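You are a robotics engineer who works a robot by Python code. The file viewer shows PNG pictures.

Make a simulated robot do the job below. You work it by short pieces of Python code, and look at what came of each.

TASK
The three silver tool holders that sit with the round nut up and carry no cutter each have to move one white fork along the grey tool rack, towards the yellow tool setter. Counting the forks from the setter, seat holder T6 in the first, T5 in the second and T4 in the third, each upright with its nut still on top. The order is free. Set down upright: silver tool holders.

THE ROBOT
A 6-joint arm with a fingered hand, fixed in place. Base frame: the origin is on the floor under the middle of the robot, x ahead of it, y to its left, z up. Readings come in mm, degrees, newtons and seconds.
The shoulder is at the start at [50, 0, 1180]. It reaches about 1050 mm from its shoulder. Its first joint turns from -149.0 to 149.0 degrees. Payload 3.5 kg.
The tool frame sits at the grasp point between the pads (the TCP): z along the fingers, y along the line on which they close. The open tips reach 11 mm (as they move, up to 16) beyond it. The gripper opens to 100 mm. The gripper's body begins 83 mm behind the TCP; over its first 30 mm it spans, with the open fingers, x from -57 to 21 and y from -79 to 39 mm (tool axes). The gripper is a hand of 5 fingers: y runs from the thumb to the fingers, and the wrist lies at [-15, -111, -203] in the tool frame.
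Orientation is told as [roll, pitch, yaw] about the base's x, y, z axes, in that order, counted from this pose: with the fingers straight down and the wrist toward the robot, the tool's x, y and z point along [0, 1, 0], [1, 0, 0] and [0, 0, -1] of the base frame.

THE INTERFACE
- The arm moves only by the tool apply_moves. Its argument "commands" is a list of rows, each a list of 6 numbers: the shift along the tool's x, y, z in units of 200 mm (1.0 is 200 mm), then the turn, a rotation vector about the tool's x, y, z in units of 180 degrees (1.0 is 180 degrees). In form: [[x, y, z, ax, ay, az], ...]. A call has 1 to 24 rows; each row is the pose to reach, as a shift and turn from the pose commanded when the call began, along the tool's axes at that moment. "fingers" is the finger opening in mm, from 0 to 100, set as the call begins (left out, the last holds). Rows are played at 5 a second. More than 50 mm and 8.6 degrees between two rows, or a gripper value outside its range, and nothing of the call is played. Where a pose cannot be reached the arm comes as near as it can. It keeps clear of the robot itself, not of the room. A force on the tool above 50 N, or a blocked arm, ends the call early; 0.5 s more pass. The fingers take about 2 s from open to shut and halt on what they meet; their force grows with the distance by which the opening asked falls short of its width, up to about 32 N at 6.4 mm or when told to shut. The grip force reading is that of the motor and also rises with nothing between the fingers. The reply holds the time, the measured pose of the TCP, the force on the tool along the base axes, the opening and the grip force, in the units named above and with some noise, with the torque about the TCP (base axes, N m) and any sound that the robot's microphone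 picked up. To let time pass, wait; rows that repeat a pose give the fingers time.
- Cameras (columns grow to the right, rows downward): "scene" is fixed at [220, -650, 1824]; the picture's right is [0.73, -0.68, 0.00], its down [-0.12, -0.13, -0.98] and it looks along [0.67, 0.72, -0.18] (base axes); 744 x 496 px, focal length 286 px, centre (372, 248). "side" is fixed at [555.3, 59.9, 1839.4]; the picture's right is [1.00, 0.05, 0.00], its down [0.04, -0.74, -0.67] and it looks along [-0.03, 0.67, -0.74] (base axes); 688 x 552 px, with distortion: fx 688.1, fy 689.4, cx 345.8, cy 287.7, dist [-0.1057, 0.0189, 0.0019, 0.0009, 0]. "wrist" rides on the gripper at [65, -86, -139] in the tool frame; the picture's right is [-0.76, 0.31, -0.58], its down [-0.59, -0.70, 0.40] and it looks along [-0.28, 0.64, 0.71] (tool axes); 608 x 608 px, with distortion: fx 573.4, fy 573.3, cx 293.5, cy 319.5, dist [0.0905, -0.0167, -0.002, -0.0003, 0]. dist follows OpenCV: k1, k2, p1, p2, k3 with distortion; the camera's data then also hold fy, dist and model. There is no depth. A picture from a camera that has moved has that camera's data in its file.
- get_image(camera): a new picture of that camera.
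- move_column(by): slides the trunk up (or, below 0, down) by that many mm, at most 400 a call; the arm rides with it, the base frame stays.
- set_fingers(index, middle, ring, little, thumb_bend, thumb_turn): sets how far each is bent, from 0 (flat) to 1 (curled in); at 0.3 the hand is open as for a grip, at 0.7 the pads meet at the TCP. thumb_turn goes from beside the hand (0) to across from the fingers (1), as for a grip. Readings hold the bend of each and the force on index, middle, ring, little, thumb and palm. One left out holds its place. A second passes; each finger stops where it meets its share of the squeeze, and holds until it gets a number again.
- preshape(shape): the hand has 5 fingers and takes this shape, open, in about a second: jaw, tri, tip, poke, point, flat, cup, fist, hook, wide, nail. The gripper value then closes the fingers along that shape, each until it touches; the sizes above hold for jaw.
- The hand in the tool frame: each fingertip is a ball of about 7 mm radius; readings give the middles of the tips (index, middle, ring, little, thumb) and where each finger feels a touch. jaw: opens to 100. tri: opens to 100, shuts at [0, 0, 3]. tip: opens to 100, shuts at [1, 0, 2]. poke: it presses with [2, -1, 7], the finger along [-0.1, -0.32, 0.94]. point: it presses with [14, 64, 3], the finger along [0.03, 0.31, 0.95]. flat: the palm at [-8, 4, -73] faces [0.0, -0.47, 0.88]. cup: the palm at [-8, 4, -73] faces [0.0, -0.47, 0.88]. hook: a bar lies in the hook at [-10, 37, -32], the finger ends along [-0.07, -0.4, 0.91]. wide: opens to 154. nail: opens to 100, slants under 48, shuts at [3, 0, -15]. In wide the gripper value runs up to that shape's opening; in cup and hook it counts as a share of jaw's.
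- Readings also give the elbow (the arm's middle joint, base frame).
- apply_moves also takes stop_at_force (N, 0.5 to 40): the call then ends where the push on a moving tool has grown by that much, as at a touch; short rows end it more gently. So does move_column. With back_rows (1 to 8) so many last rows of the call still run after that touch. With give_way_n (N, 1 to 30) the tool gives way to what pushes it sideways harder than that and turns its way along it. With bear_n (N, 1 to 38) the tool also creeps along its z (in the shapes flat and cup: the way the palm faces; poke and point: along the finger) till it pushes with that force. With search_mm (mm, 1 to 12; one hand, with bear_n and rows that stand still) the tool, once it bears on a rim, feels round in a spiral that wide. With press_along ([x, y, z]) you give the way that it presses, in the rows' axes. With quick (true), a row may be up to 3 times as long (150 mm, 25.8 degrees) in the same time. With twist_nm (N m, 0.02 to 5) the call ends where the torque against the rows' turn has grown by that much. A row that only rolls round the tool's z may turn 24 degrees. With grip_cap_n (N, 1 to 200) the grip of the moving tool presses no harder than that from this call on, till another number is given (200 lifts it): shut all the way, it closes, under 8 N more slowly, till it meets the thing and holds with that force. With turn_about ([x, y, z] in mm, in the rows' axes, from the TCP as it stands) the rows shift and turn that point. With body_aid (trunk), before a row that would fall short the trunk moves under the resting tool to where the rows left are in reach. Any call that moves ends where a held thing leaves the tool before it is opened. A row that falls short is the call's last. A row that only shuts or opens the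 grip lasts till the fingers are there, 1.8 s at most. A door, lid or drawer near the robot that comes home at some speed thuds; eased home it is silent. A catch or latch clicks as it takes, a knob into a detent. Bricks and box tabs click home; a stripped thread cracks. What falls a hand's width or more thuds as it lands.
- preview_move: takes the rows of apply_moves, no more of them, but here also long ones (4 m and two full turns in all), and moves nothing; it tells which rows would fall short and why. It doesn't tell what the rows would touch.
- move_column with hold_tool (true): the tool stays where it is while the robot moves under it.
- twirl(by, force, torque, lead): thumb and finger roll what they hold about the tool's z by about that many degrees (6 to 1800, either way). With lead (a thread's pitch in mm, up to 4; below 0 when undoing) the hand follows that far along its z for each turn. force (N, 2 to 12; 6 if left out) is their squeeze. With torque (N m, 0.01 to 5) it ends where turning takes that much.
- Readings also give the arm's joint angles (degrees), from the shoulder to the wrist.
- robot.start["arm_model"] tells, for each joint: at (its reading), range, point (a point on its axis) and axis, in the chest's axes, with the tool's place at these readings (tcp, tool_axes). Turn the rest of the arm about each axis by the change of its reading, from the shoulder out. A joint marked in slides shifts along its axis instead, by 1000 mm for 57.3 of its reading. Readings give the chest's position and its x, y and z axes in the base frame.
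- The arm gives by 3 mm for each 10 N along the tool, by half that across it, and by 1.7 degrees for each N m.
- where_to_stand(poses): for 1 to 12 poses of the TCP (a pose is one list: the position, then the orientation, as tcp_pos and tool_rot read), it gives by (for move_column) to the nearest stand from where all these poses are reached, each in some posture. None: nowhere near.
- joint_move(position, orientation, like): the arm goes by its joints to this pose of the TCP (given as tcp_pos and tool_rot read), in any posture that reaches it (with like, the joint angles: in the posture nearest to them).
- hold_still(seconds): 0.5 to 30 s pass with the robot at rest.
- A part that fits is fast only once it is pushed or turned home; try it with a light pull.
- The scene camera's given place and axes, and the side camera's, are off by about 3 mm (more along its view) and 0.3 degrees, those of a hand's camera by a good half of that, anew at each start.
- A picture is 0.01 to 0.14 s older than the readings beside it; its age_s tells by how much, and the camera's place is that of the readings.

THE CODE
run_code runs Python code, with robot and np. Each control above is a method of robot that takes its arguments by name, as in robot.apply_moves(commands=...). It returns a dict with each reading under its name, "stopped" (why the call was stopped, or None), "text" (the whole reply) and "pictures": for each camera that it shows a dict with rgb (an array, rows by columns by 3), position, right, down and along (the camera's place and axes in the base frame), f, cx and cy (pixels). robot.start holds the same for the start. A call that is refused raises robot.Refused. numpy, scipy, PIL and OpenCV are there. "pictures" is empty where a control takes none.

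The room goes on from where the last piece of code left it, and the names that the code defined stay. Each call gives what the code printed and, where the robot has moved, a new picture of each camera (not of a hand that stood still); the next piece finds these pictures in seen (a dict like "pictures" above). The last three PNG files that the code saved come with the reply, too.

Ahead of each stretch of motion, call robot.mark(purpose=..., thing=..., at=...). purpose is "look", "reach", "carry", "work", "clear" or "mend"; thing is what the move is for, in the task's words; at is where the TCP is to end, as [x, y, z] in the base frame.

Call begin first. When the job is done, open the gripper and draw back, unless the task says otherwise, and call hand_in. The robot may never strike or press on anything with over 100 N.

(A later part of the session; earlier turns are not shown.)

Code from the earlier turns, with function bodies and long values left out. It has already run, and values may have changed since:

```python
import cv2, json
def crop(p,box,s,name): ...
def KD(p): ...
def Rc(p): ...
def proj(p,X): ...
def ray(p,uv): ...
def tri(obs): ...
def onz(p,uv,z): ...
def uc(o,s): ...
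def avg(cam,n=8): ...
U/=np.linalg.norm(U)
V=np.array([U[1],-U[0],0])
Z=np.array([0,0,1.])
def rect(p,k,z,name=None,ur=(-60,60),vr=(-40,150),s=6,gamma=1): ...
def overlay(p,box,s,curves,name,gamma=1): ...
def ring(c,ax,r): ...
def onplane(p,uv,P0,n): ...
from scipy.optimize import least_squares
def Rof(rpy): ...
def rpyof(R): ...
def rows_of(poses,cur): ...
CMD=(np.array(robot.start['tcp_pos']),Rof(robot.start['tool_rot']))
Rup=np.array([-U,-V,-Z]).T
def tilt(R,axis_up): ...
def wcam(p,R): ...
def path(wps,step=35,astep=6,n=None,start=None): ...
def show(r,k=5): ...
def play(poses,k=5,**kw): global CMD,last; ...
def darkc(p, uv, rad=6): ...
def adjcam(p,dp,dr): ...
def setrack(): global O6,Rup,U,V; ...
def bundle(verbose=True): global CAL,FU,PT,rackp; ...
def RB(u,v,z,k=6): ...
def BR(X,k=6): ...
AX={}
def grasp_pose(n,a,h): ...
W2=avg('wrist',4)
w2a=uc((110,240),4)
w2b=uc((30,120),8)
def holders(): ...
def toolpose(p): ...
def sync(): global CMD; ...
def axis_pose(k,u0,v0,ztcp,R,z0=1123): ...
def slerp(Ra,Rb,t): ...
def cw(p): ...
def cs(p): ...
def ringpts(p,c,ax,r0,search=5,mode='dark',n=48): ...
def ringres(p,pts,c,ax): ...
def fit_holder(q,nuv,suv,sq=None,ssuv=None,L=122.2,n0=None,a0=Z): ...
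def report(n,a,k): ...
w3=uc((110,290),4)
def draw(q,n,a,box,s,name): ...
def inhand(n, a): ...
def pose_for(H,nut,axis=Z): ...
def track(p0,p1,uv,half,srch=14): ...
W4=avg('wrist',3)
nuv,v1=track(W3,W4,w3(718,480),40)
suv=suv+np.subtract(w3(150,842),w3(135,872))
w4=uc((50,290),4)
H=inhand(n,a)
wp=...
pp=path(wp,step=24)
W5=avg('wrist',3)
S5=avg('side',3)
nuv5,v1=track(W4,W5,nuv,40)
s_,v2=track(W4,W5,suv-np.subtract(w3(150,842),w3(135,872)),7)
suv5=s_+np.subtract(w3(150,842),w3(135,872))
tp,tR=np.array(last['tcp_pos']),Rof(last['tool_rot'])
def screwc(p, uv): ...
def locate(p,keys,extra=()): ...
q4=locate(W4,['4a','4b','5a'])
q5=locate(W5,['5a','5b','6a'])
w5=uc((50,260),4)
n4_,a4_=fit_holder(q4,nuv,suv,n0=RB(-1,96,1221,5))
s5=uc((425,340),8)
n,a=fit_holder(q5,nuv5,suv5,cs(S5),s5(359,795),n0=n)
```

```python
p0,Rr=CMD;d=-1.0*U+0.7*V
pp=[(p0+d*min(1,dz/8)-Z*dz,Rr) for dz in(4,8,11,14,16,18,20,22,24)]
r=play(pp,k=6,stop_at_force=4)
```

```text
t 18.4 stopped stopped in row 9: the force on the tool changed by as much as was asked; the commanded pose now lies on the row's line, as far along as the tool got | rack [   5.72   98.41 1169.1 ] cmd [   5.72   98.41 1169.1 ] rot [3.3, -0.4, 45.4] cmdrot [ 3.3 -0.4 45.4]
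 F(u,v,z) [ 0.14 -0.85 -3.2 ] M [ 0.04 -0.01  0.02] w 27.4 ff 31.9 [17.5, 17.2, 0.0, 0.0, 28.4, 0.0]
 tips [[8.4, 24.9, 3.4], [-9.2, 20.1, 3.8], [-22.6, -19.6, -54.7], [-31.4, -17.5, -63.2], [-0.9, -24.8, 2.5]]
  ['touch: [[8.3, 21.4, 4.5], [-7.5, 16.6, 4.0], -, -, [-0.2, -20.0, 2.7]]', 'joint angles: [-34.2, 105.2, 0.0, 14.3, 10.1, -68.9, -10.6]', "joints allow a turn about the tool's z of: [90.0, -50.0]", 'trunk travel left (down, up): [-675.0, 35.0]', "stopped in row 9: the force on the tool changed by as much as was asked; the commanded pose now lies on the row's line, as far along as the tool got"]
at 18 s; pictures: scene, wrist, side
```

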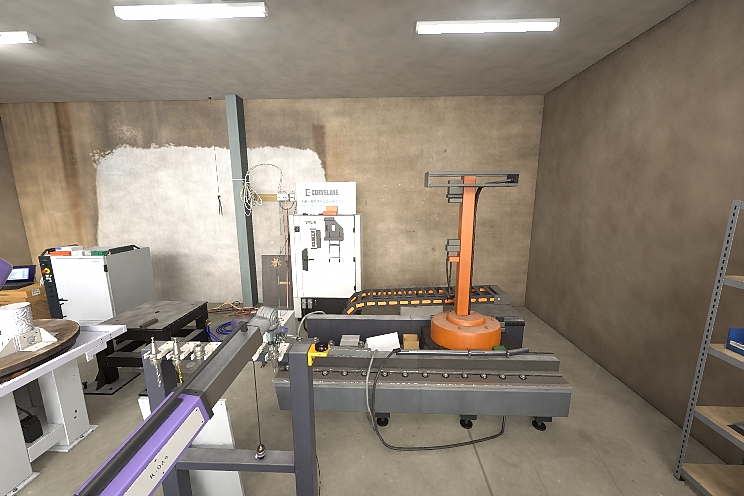

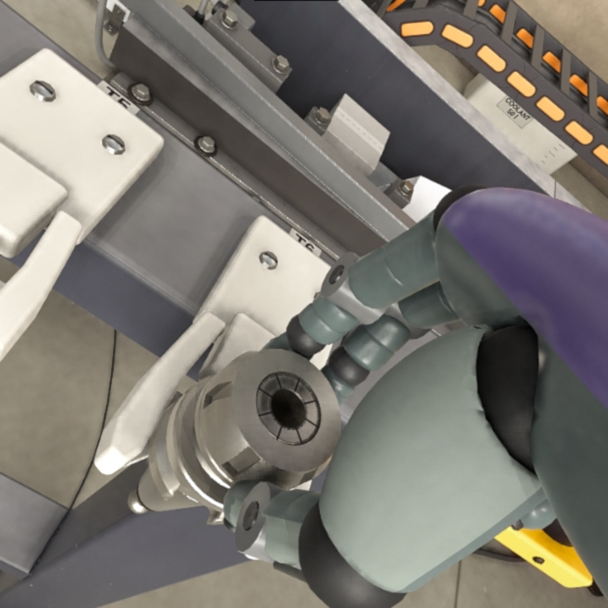

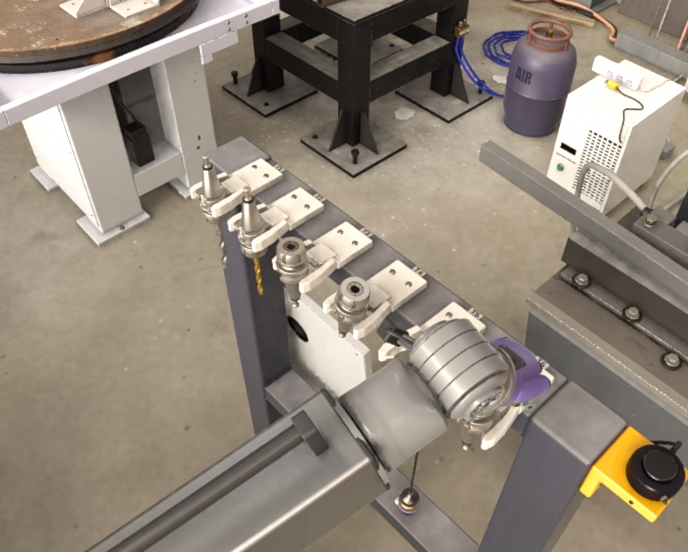

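```python
SOFF=np.subtract(w3(150,842),w3(135,872))
def measure(k,keys,prev,n0,name='a.png',srch=14):
    p=avg('wrist',3);q=locate(p,keys)
    nu,v1=track(prev[0],p,prev[1],40,srch);s_,v2=track(prev[0],p,prev[2]-SOFF,7,srch);su=s_+SOFF;print('track',nu,v1,su,v2)
    n,a=fit_holder(q,nu,su,n0=n0);report(n,a,k);draw(q,n,a,(50,260,370,600),3,name)
    return n,a,(p,nu,su)
n,a,prev=measure(6,['5a','5b','6a'],(W5,nuv5,suv5),RB(0,96,1177,6))
```

```text
camera shift u,v,z [-0.06 -1.31 -1.2 ] [-0.01 -0.01  0.06] res [-0.12  0.09  0.18  0.12 -0.08 -0.25]
track [287.94 408.56] 0.9847289323806763 [141.44 498.44] 1.0011945962905884
cost 19.987046391890132 59
nut [  -0.99   96.42 1176.87] lean u,v [ 0.11 -0.29] flange bottom [  -1.1    96.69 1125.37] stud [  -1.23   97.04 1054.87]
in tool: nut [ 7.14  2.06 -7.35] axis deg [3.19 0.69]
at 18 s; pictures: a.png
```

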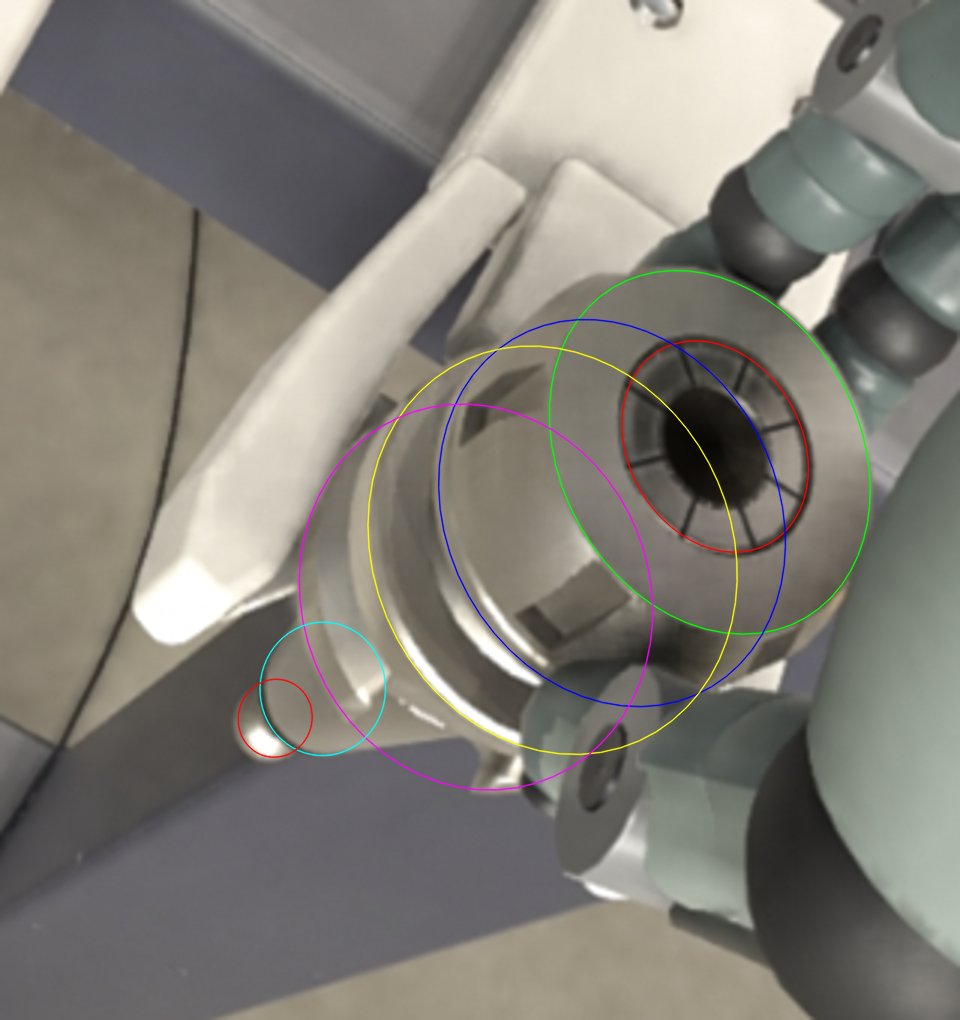

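```python
sync()
robot.mark(purpose='clear',thing='silver tool holder T6',at=[float(x) for x in CMD[0]+Z*45])
r=play([(CMD[0]-Z*0.5,CMD[1])],k=6,fingers=68)
n,a,prev=measure(6,['5a','5b','6a'],prev,RB(0,96,1177,6),srch=24)
```

```text
t 20.4 stopped None | rack [   5.58   97.84 1168.7 ] cmd [   5.     97.44 1167.76] rot [3.4, -0.4, 45.4] cmdrot [ 3.3 -0.4 45.4]
 F(u,v,z) [ 0.64 -0.07 -0.5 ] M [-0.01 -0.01  0.01] w 69.0 ff 0.1 [0.0, 0.0, 0.0, 0.1, 0.0, 0.0]
 tips [[9.4, 40.9, 3.5], [-8.5, 41.6, 4.4], [-23.8, -17.2, -41.7], [-33.7, -16.6, -48.0], [0.4, -42.5, 2.9]]
  ['joint angles: [-34.2, 105.2, 0.0, 14.4, 10.1, -68.9, -10.6]', "joints allow a turn about the tool's z of: [90.0, -50.0]", 'trunk travel left (down, up): [-675.0, 35.0]']
camera shift u,v,z [-0.06 -1.31 -1.2 ] [-0.02 -0.01  0.07] res [-0.13  0.05  0.18  0.2  -0.07 -0.29]
track [288.5 410. ] 0.9370542764663696 [141.75 499.25] 1.003528118133545
cost 18.91960172800386 64
nut [  -1.03   96.53 1176.89] lean u,v [ 0.09 -0.21] flange bottom [  -1.11   96.71 1125.39] stud [  -1.21   96.97 1054.89]
in tool: nut [ 7.08  1.39 -7.77] axis deg [3.31 0.61]
at 20 s; pictures: scene, wrist, side, a.png
```

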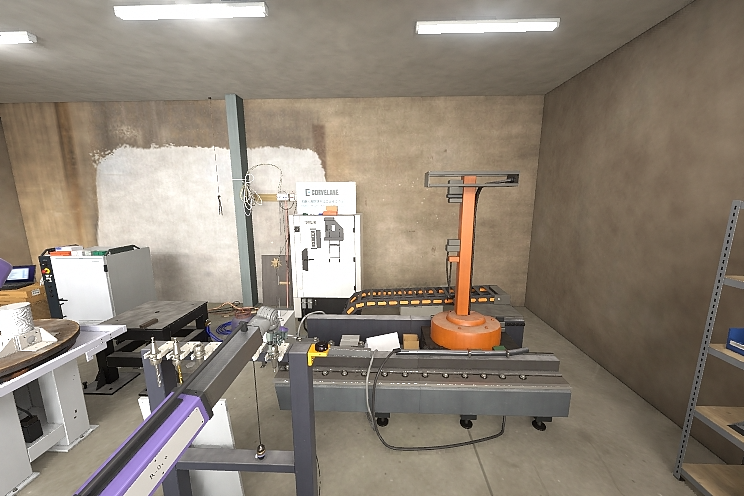

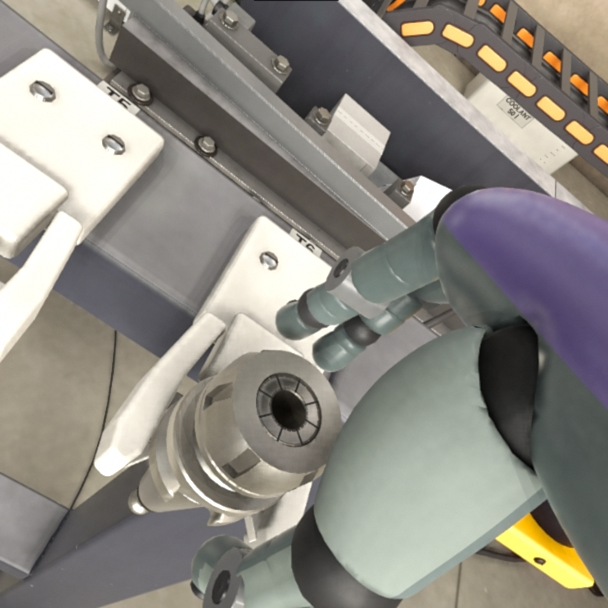

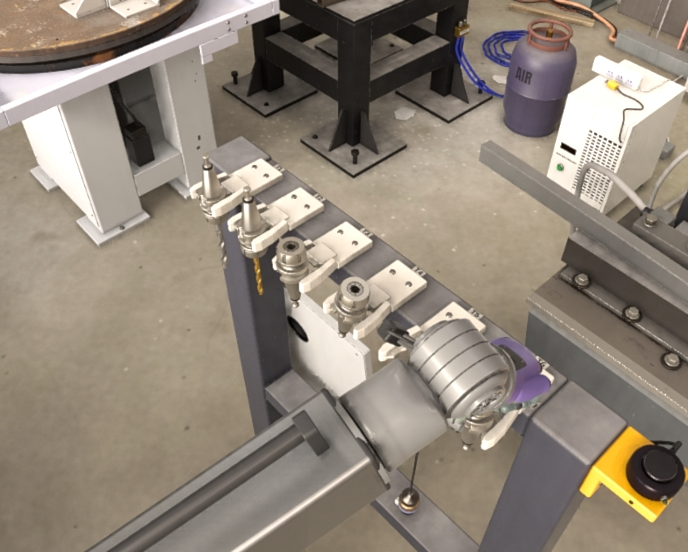

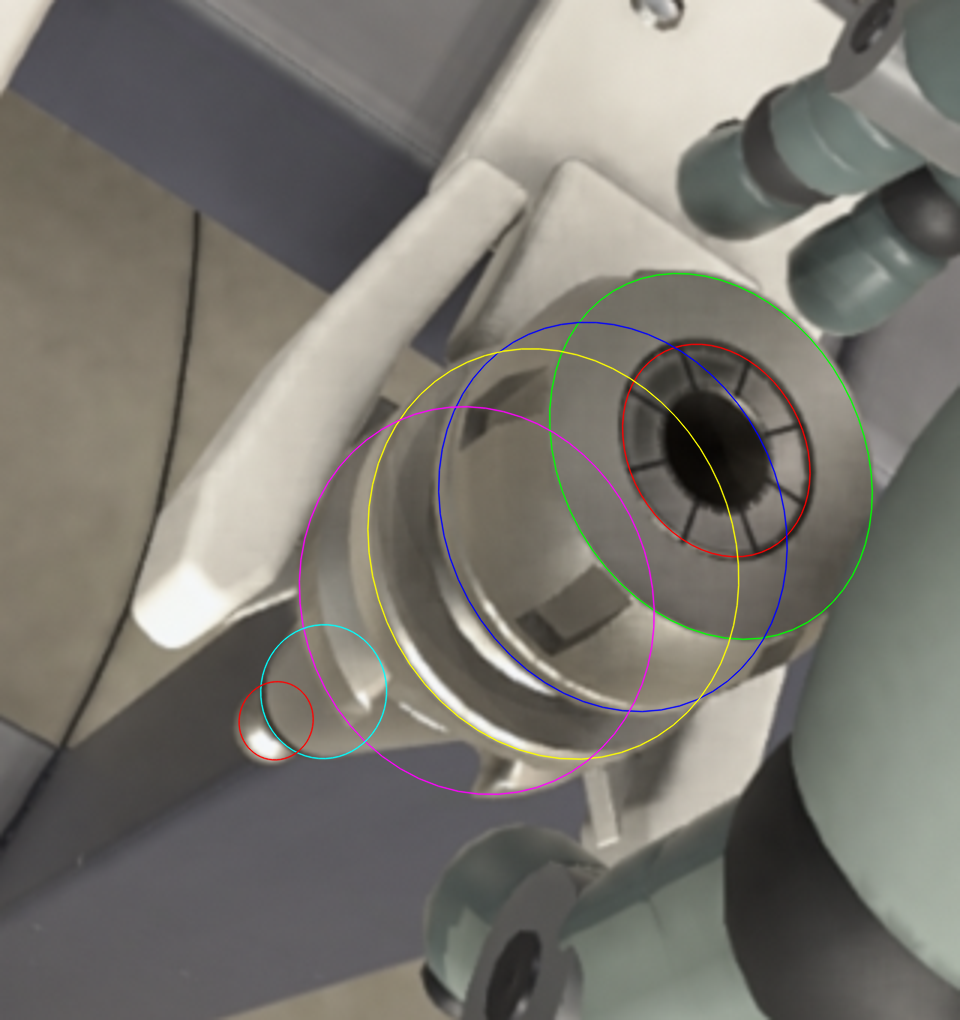

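```python
r=play(path([(CMD[0]+Z*45,CMD[1])],n=3),k=6)
def grasp_pose(n,a,h,x=1.0,y=0.5):
    R=tilt(Rup,a);return (n-R@np.array([x,y,-h]),R)
G=grasp_pose(PT['n4'],AX['4'],10.5);PG=grasp_pose(PT['n4'],AX['4'],-22)
robot.mark(purpose='reach',thing='silver tool holder T5',at=[float(x) for x in G[0]])
pp=path([(RB(45,97,1218,4),slerp(CMD[1],G[1],.9)),PG,G],step=30,astep=4)
for p,R in pp: print(BR(p,4),rpyof(R))
r=play(pp,k=4)
```

```text
t 21.3 stopped None | rack [   3.88   97.97 1213.3 ] cmd [   5.     97.44 1212.76] rot [3.3, -0.4, 45.3] cmdrot [ 3.3 -0.4 45.4]
 F(u,v,z) [ 0.14 -0.42 -0.9 ] M [0.02 0.02 0.03] w 69.4 ff 0.0 [0.0, 0.0, 0.0, 0.0, 0.1, 0.0]
 tips [[9.4, 40.9, 3.5], [-8.5, 41.6, 4.4], [-23.8, -17.2, -41.7], [-33.7, -16.6, -48.0], [0.4, -42.5, 2.9]]
  ['joint angles: [-34.2, 108.5, 0.0, 15.1, 9.9, -72.2, -9.9]', "joints allow a turn about the tool's z of: [80.0, -50.0]", 'trunk travel left (down, up): [-675.0, 35.0]']
[ 213.15   97.44 1213.74] [ 3.98 -0.37 45.38]
[ 195.04   97.43 1214.89] [ 4.89 -0.34 45.36]
[ 173.31   97.41 1215.99] [ 5.93 -0.29 45.34]
[ 149.16   97.37 1216.89] [ 7.03 -0.25 45.32]
[ 123.72   97.31 1217.5 ] [ 8.11 -0.21 45.29]
[  97.96   97.23 1217.84] [ 9.12 -0.16 45.27]
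[  72.79   97.13 1217.98] [10.03 -0.13 45.25]
[  49.     97.02 1218.  ] [10.8  -0.09 45.24]
[  25.25   96.7  1211.68] [11.51 -0.06 45.23]
[  11.85   96.46 1198.22] [11.77 -0.05 45.22]
[   7.49   96.44 1182.76] [11.77 -0.05 45.22]
[   6.35   96.43 1168.84] [11.77 -0.05 45.22]
t 25.0 stopped None | rack [   6.04   96.4  1170.1 ] cmd [   6.35   96.43 1168.84] rot [12.0, 0.2, 44.9] cmdrot [11.77 -0.05 45.22]
 F(u,v,z) [ 0.42  0.28 -0.8 ] M [0.02 0.01 0.01] w 69.4 ff 0.0 [0.0, 0.0, 0.1, 0.0, 0.0, 0.1]
 tips [[9.4, 40.9, 3.5], [-8.5, 41.6, 4.4], [-23.8, -17.2, -41.7], [-33.7, -16.6, -48.0], [0.4, -42.5, 2.9]]
  ['joint angles: [-49.7, 105.0, 0.0, 13.8, 7.3, -67.0, 8.2]', "joints allow a turn about the tool's z of: [70.0, -70.0]", 'trunk travel left (down, up): [-675.0, 35.0]']
at 25 s; pictures: scene, wrist, side
```

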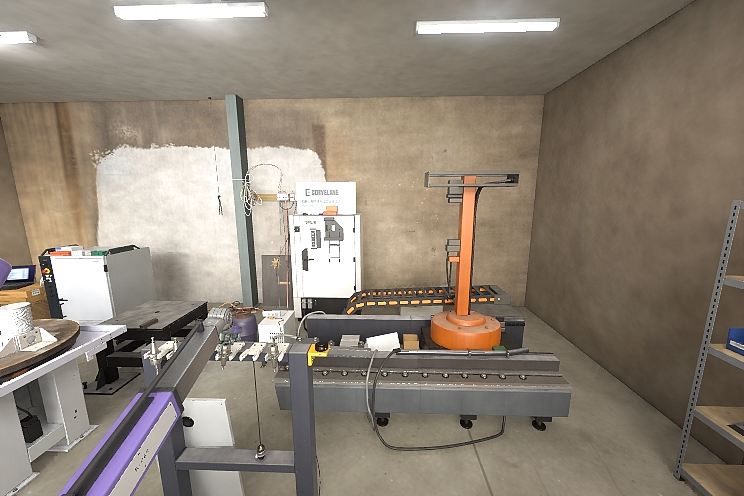

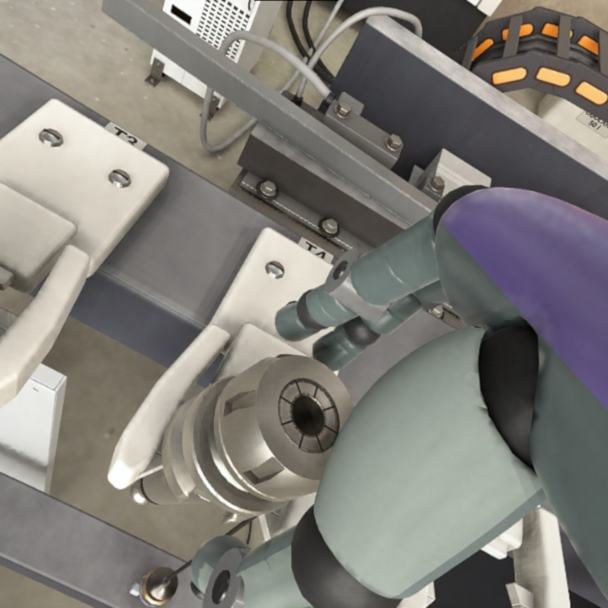

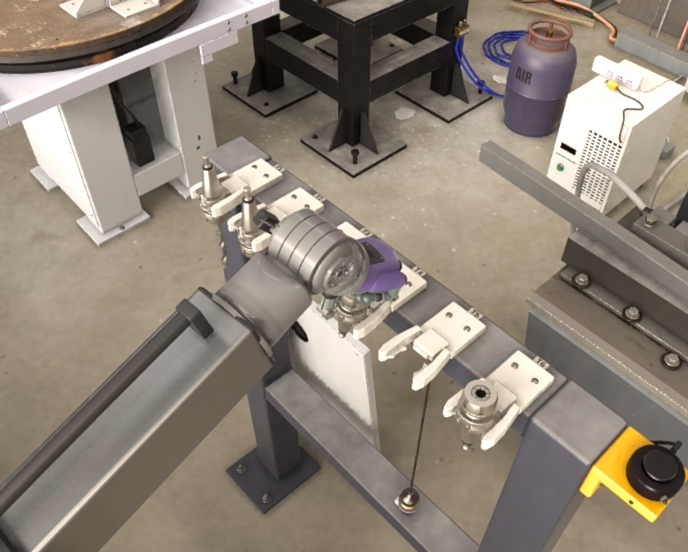

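```python
Wg=seen['wrist']
r=play([CMD],k=4,fingers=0)
ff=r['finger forces']
assert min(ff[0],ff[1])>8 and ff[4]>20 and np.linalg.norm(r['contact_force'])<6
a=-CMD[1][:,2];b=BR(CMD[0]-a*(CMD[0][2]-1123)/a[2],4);print('axis at the ribs',b)
robot.mark(purpose='carry',thing='silver tool holder T5',at=[float(x) for x in RB(5,97,1168,5)])
Rg=CMD[1];z0=CMD[0][2]
pp=[axis_pose(4,b[0]*(1-t),b[1]+(96.5-b[1])*t,z0+dz,slerp(Rg,Rup,f)) for dz,t,f in[(4,.1,0),(9,.35,.1),(14,.6,.25),(19,.8,.4),(24,.9,.55),(29,.9,.68)]]
r=play(pp,k=4,stop_at_force=15)
n,a,prev=measure(4,['3a','3b','4a'],(W4,nuv,suv),CMD[0]+CMD[1]@[4,1,-9],srch=22)
```

```text
t 27.6 stopped None | rack [   5.83   96.19 1169.7 ] cmd [   6.35   96.43 1168.84] rot [12.0, 0.1, 45.0] cmdrot [11.77 -0.05 45.22]
 F(u,v,z) [ 0.64 -0.49  0.2 ] M [-0.04 -0.   -0.14] w 30.3 ff 31.4 [15.3, 12.8, 0.0, 0.0, 29.4, 0.0]
 tips [[10.3, 23.8, 4.4], [-8.9, 25.0, 3.3], [-23.1, -19.3, -47.8], [-31.8, -18.4, -56.7], [0.7, -24.5, 3.0]]
  ['mean force: [0.3, 0.3, 0.16]', 'touch: [[8.8, 20.3, 3.8], [-6.3, 21.8, 3.6], -, -, [0.2, -19.9, 2.5]]', 'joint angles: [-49.8, 105.0, 0.0, 13.8, 7.2, -67.0, 8.3]', "joints allow a turn about the tool's z of: [70.0, -70.0]", 'trunk travel left (down, up): [-675.0, 35.0]']
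axis at the ribs [  -3.21   96.39 1123.  ]
t 29.2 stopped None | rack [   5.62   96.68 1198.5 ] cmd [   4.61   96.51 1197.84] rot [3.9, -0.1, 45.1] cmdrot [ 3.77 -0.02 45.23]
 F(u,v,z) [ 0.49  0.5  -5.4 ] M [-0.04 -0.02  0.02] w 28.5 ff 31.9 [15.5, 12.7, 0.0, 0.0, 29.3, 0.0]
 tips [[10.3, 23.8, 4.4], [-9.3, 24.5, 3.0], [-23.6, -18.6, -55.3], [-31.5, -17.3, -63.4], [-0.7, -23.9, 3.5]]
  ['touch: [[9.0, 19.8, 3.9], [-7.7, 21.2, 2.5], -, -, [-0.8, -18.0, 2.8]]', 'joint angles: [-52.1, 107.6, 0.0, 14.5, -1.1, -70.3, 8.3]', "joints allow a turn about the tool's z of: [70.0, -70.0]", 'trunk travel left (down, up): [-675.0, 35.0]']
camera shift u,v,z [-0.01  0.11 -0.38] [-0.    0.    0.05] res [-0.14  0.07  0.13  0.05  0.01 -0.13]
track [308.88 416.38] 0.6550379395484924 [146.25 491.75] 0.9650314450263977
cost 19.546166671100405 65
nut [   4.89   95.23 1208.87] lean u,v [3.69 0.41] flange bottom [   1.58   94.86 1157.48] stud [  -2.96   94.36 1087.12]
in tool: nut [  1.43   1.46 -10.29] axis deg [ 0.21 -0.3 ]
at 29 s; pictures: scene, wrist, side, a.png
```

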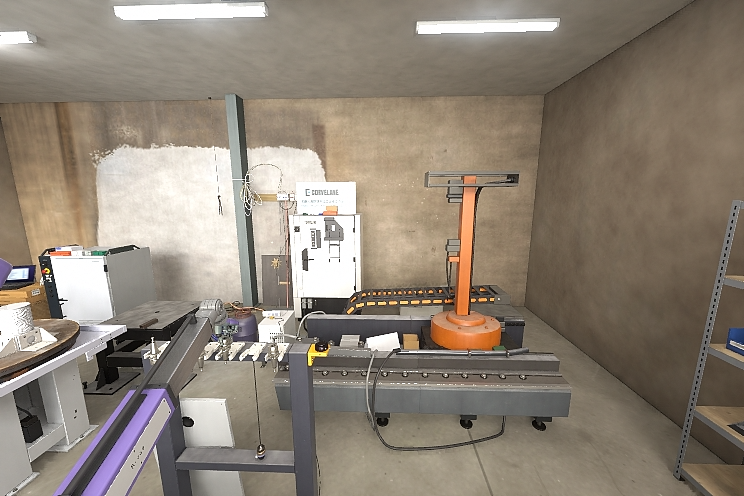

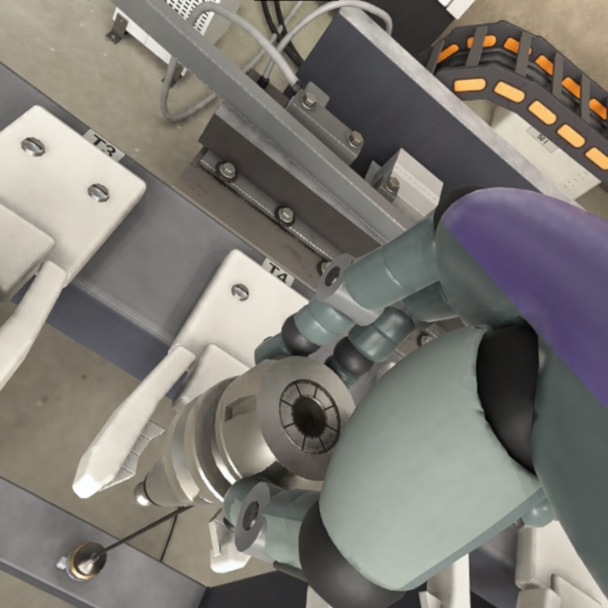

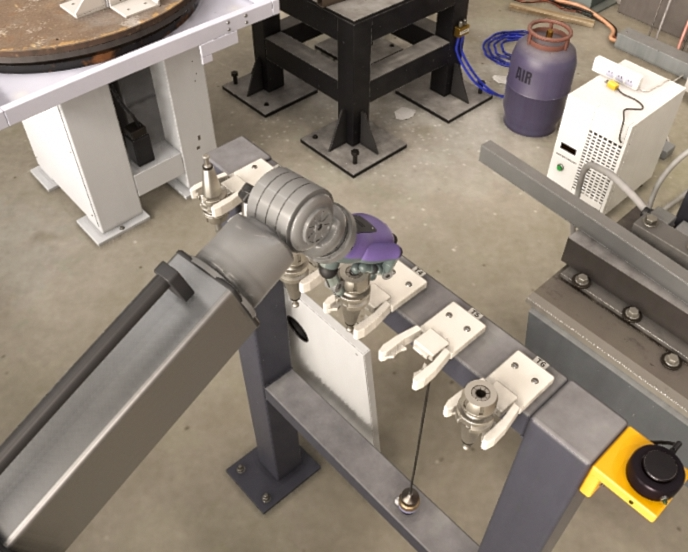

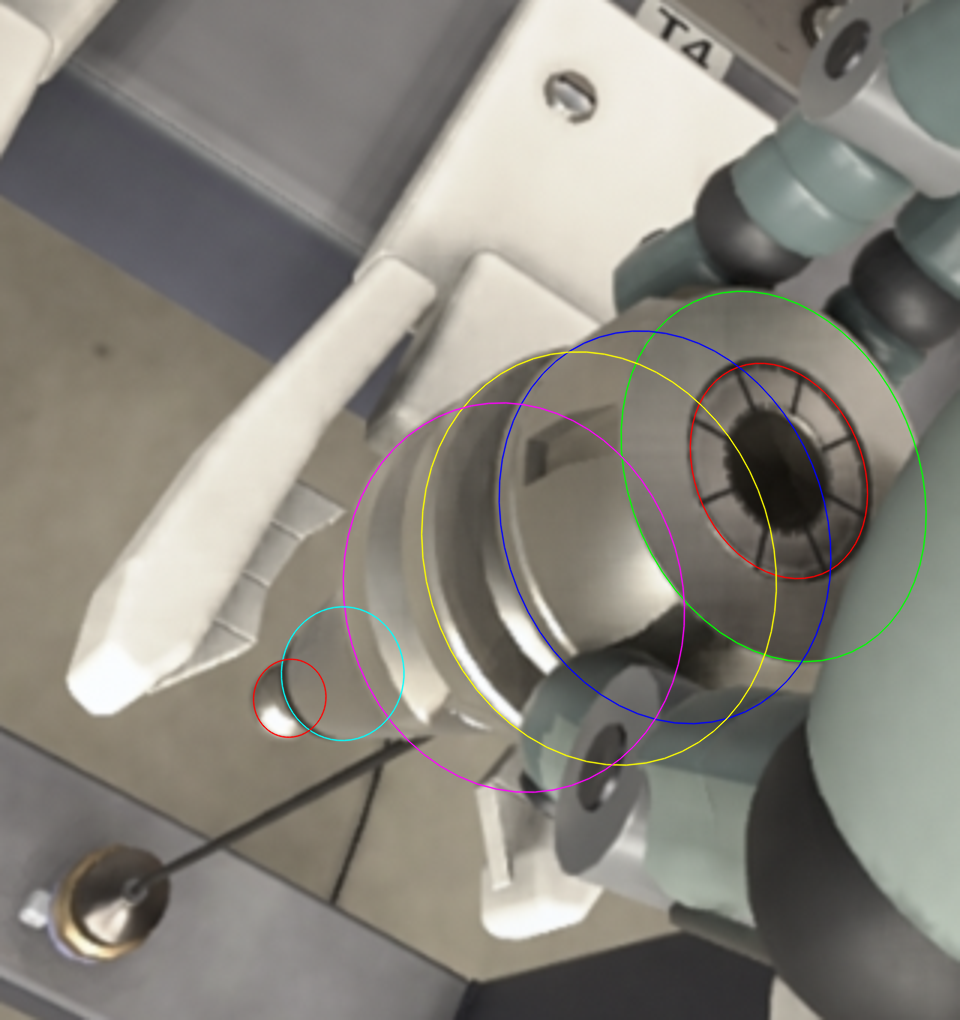

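```python
def carry(k0,k1,H):
    wp=[pose_for(H,RB(0,97,1256,k0)),pose_for(H,RB(22,98,1273,k0)),pose_for(H,RB(-22,98,1273,k1)),pose_for(H,RB(0,97,1254,k1)),pose_for(H,RB(0,96.5,1195,k1))]
    pp=path(wp,step=24)
    st=np.array([BR(p+R@H[0]+R@H[1]*-125,k0) for p,R in pp]);print(st.T)
    return pp
H=inhand(n,a);print(H)
r=play(carry(4,5,H),k=5)
n,a,prev=measure(5,['4a','4b','5a'],prev,CMD[0]+CMD[1]@H[0])
```

```text
(array([  0.44,   1.28, -11.02]), array([ 0.  , -0.01, -1.  ]))
[[  -2.87   -1.65   -0.19    6.59   27.02   49.37   72.83   93.42  108.41  108.44  108.44  108.44  108.44]
 [  95.01   95.86   96.72   97.56   98.     98.     98.     97.86   97.01   96.76   96.59   96.52   96.5 ]
 [1095.86 1110.46 1125.71 1140.98 1148.   1148.   1148.   1146.05 1129.63 1113.48 1097.02 1081.91 1070.  ]]
t 32.2 stopped None | rack [  -0.17  100.06 1183.9 ] cmd [   0.43   97.86 1183.99] rot [0.3, 0.4, 45.0] cmdrot [ 0.08  0.39 45.23]
 F(u,v,z) [-0.64 -0.21 -5.1 ] M [-0.01 -0.02  0.  ] w 28.5 ff 32.0 [16.3, 16.7, 0.1, 0.0, 30.4, 0.0]
 tips [[7.5, 23.7, 3.9], [-9.3, 24.5, 3.0], [-23.6, -18.6, -55.3], [-31.5, -17.3, -63.4], [-0.7, -23.9, 3.5]]
  ['touch: [[7.7, 19.8, 4.9], [-8.1, 20.9, 2.4], -, -, [-1.9, -19.2, 3.2]]', 'joint angles: [-44.7, 106.8, 0.0, 14.0, 0.5, -70.1, -0.3]', "joints allow a turn about the tool's z of: [80.0, -60.0]", 'trunk travel left (down, up): [-675.0, 35.0]']
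Traceback (most recent call last):
  File "code31", line 9, in <module>
    n,a,prev=measure(5,['4a','4b','5a'],prev,CMD[0]+CMD[1]@H[0])
             ~~~~~~~^^^^^^^^^^^^^^^^^^^^^^^^^^^^^^^^^^^^^^^^^^^^
  File "code27", line 4, in measure
    p=avg('wrist',3);q=locate(p,keys)
                       ~~~~~~^^^^^^^^
  File "code25", line 14, in locate
    q=cw(p);obs=[(PT[k],screwc(p,proj(q,PT[k])[0])) for k in keys]+list(extra)
                        ~~~~~~^^^^^^^^^^^^^^^^^^^^
  File "code25", line 10, in screwc
    hull=cv2.convexHull(pts);e=cv2.fitEllipse(hull)
                               ~~~~~~~~~~~~~~^^^^^^
cv2.error: OpenCV(4.12.0) /io/opencv/modules/imgproc/src/shapedescr.cpp:356: error: (-215:Assertion failed) n >= 0 && (depth == CV_32F || depth == CV_32S) in function 'fitEllipseNoDirect'
at 32 s; pictures: scene, wrist, side
```

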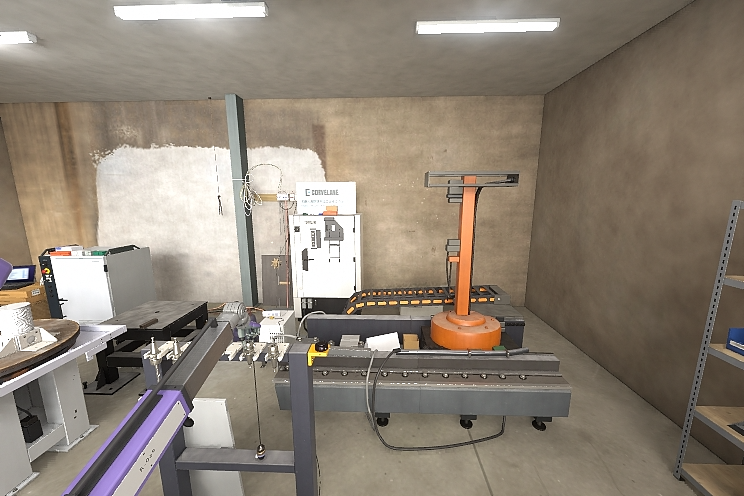

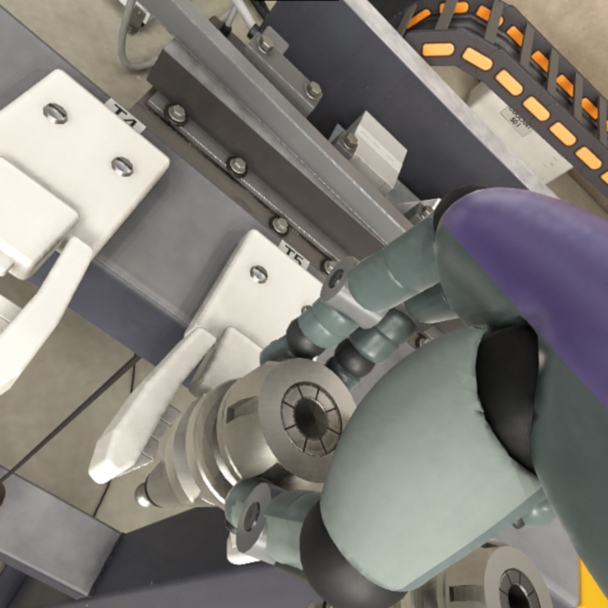

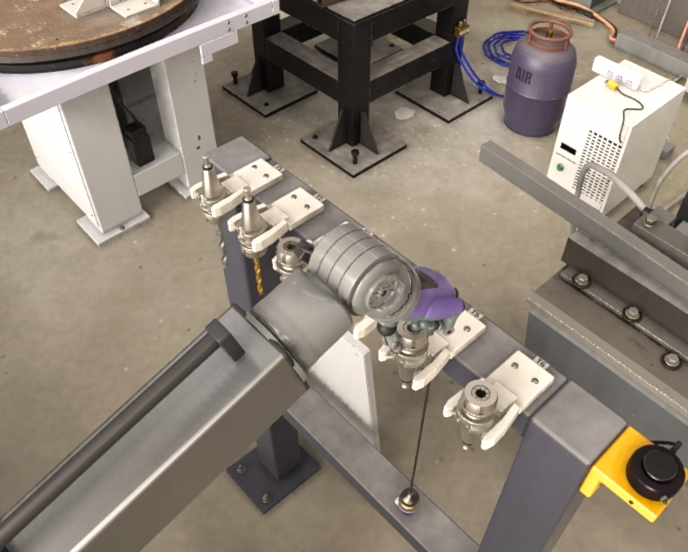

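```python
p=avg('wrist',3);q=cw(p)
for k in['4a','4b','5a']:
    uv=proj(q,PT[k])[0]
    try: print(k,uv,screwc(p,uv))
    except Exception as e: print(k,uv,'fail')
overlay(q,(20,80,300,310),4,[(PT[k],(255,0,0)) for k in['4a','4b','5a']],'a.png')
print(BR(toolpose(p)[0],5))
```

```text
4a [ 50.37 108.46] fail
4b [118.   161.87] [122.19 166.23]
5a [255.39 270.06] [258.41 273.82]
[  -0.05   97.19 1183.85]
at 32 s; pictures: a.png
```

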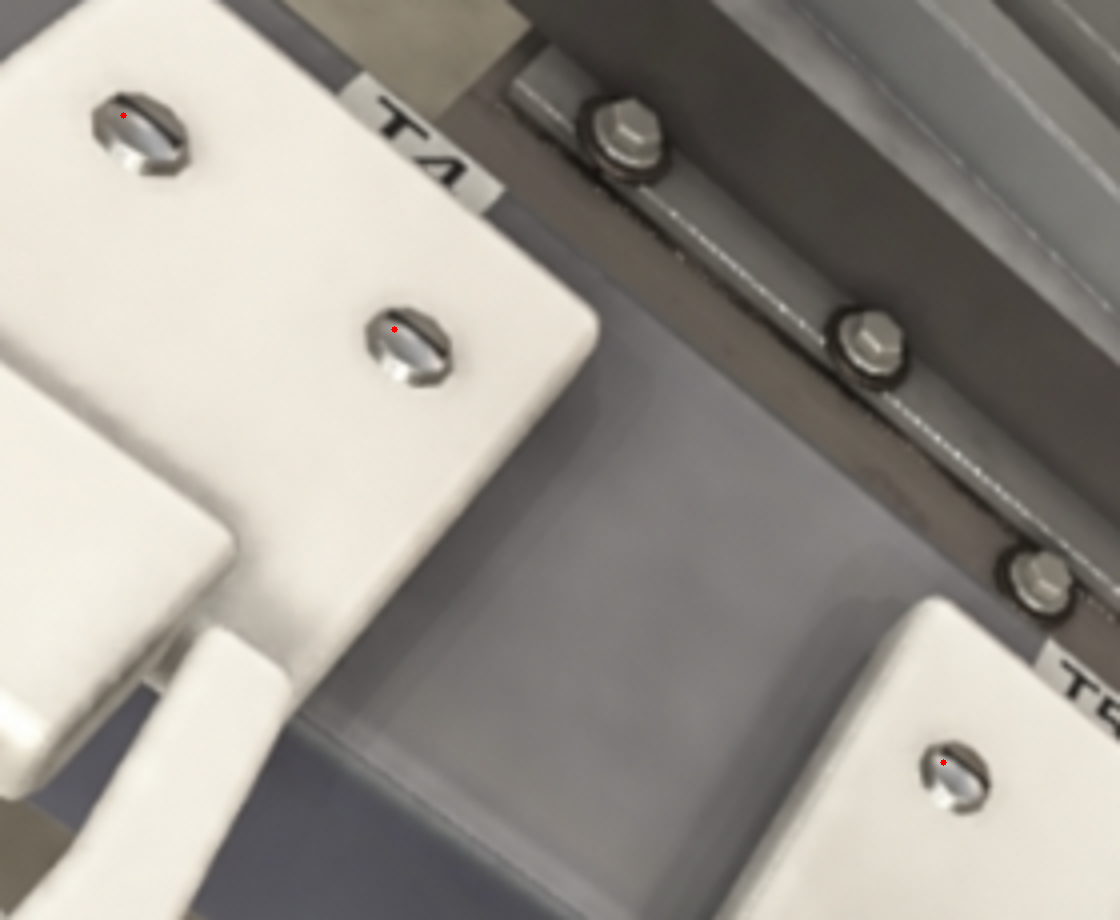

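```python
_sc=screwc
def screwc(p,uv):
    g=p['rgb'].astype(np.float32).mean(2);uv=np.array(uv,float)
    for _ in range(3):
        im=cv2.getRectSubPix(g,(31,31),tuple(map(float,uv)));m=im<np.percentile(im,70)-50
        uv=uv+np.argwhere(m).mean(0)[::-1]-15
    return _sc(p,uv)
n,a,prev=measure(5,['4a','4b','5a'],prev,CMD[0]+CMD[1]@H[0])
S6=avg('side',3);draw(cs(S6),n,a,(360,300,480,410),8,'b.png')
```

```text
camera shift u,v,z [-2.01 -0.02  0.51] [-0.06  0.03  0.04] res [-0.07  0.05 -0.06  0.01  0.1  -0.11]
track [310.44 418.56] 0.980056643486023 [147.44 493.31] 0.9989562034606934
cost 17.233998825151154 63
nut [   0.25   97.26 1194.18] lean u,v [-0.05  0.13] flange bottom [   0.3    97.14 1142.68] stud [   0.36   96.98 1072.18]
in tool: nut [ -0.35   2.73 -10.3 ] axis deg [ 0.35 -0.53]
at 32 s; pictures: a.png, b.png
```

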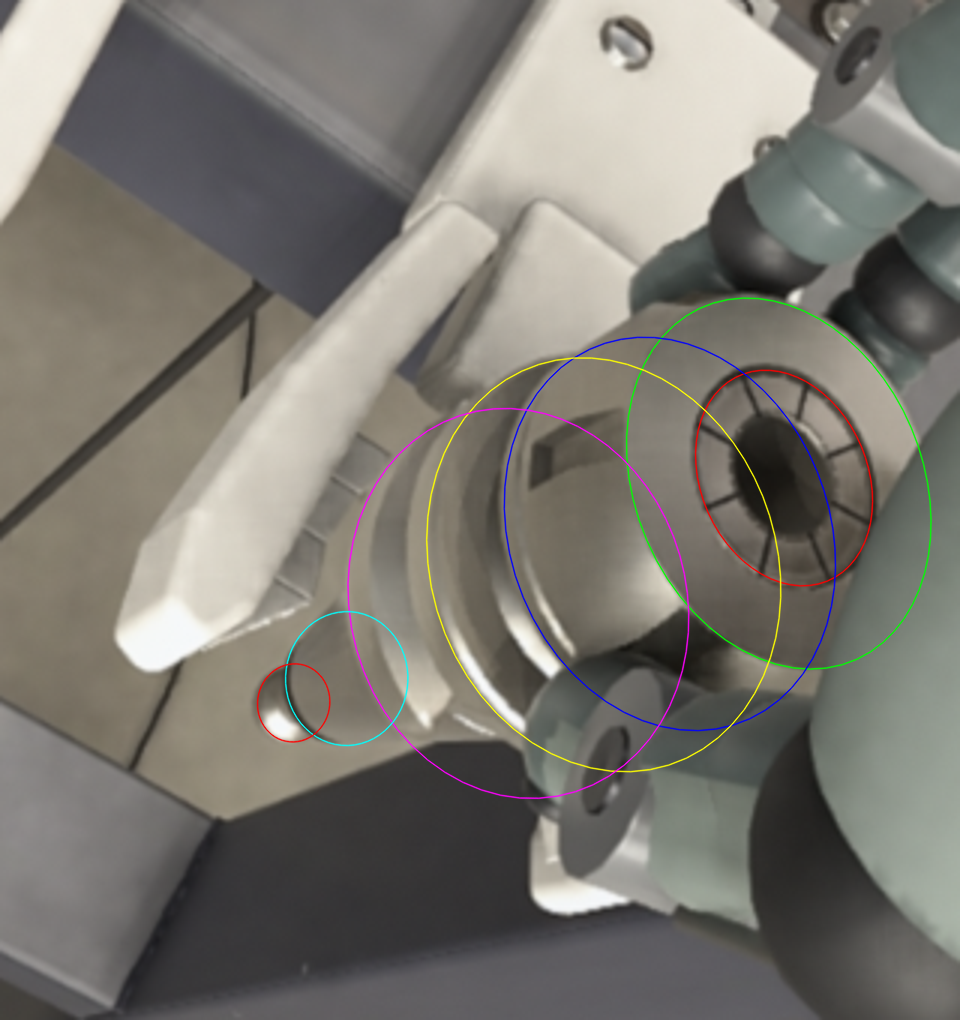

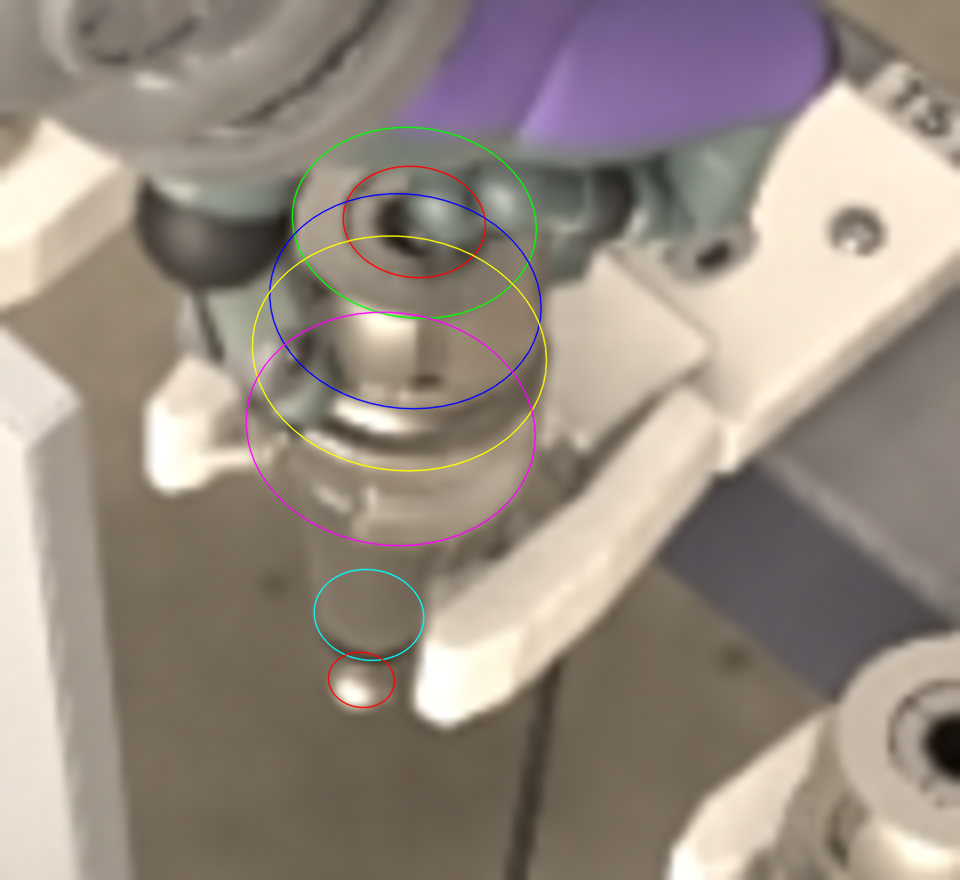

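```python
def lower(k,n,a,ut=0,vt=96):
    fb=BR(n-a*51.5,k);p0,Rr=CMD;d=(ut-fb[0])*U+(vt-fb[1])*V;g=fb[2]-1125.4
    pp=[(p0+d*min(1,dz/7)-Z*dz,Rr) for dz in(g-13,g-9,g-6,g-4,g-2,g,g+2,g+4)]
    r=play(pp,k=k,stop_at_force=4.5);sync();return r
r=lower(5,n,a)
n,a,prev=measure(5,['4a','4b','5a'],prev,RB(0,96,1177,5))
```

```text
t 34.4 stopped stopped in row 8: the force on the tool changed by as much as was asked; the commanded pose now lies on the row's line, as far along as the tool got | rack [   1.33   96.31 1167.1 ] cmd [   1.33   96.31 1167.1 ] rot [0.2, 0.4, 45.0] cmdrot [ 0.2  0.4 45. ]
 F(u,v,z) [ 0.21 -0.21 -3.8 ] M [ 0.02 -0.01  0.  ] w 28.5 ff 32.3 [16.7, 16.4, 0.0, 0.0, 30.2, 0.1]
 tips [[7.5, 23.7, 3.9], [-9.3, 24.5, 3.0], [-23.6, -18.6, -55.3], [-31.5, -17.3, -63.4], [-2.0, -23.8, 2.7]]
  ['touch: [[6.6, 20.4, 4.3], [-8.5, 20.4, 3.1], -, -, [-2.8, -19.4, 3.5]]', 'joint angles: [-44.7, 105.5, 0.0, 13.9, 0.5, -68.8, -0.4]', "joints allow a turn about the tool's z of: [80.0, -60.0]", 'trunk travel left (down, up): [-675.0, 35.0]', "stopped in row 8: the force on the tool changed by as much as was asked; the commanded pose now lies on the row's line, as far along as the tool got"]
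camera shift u,v,z [-0.22 -0.76  0.28] [-0.03 -0.01  0.02] res [-0.03  0.04  0.02  0.01  0.02 -0.09]
track [311. 419.] 0.9916331171989441 [147.75 493.88] 1.00746750831604
cost 16.989136851104963 61
nut [   1.18   94.94 1177.28] lean u,v [-0.01 -0.17] flange bottom [   1.19   95.1  1125.78] stud [   1.2    95.31 1055.28]
in tool: nut [  0.19   1.3  -10.19] axis deg [ 0.21 -0.23]
at 34 s; pictures: scene, wrist, side, a.png
```

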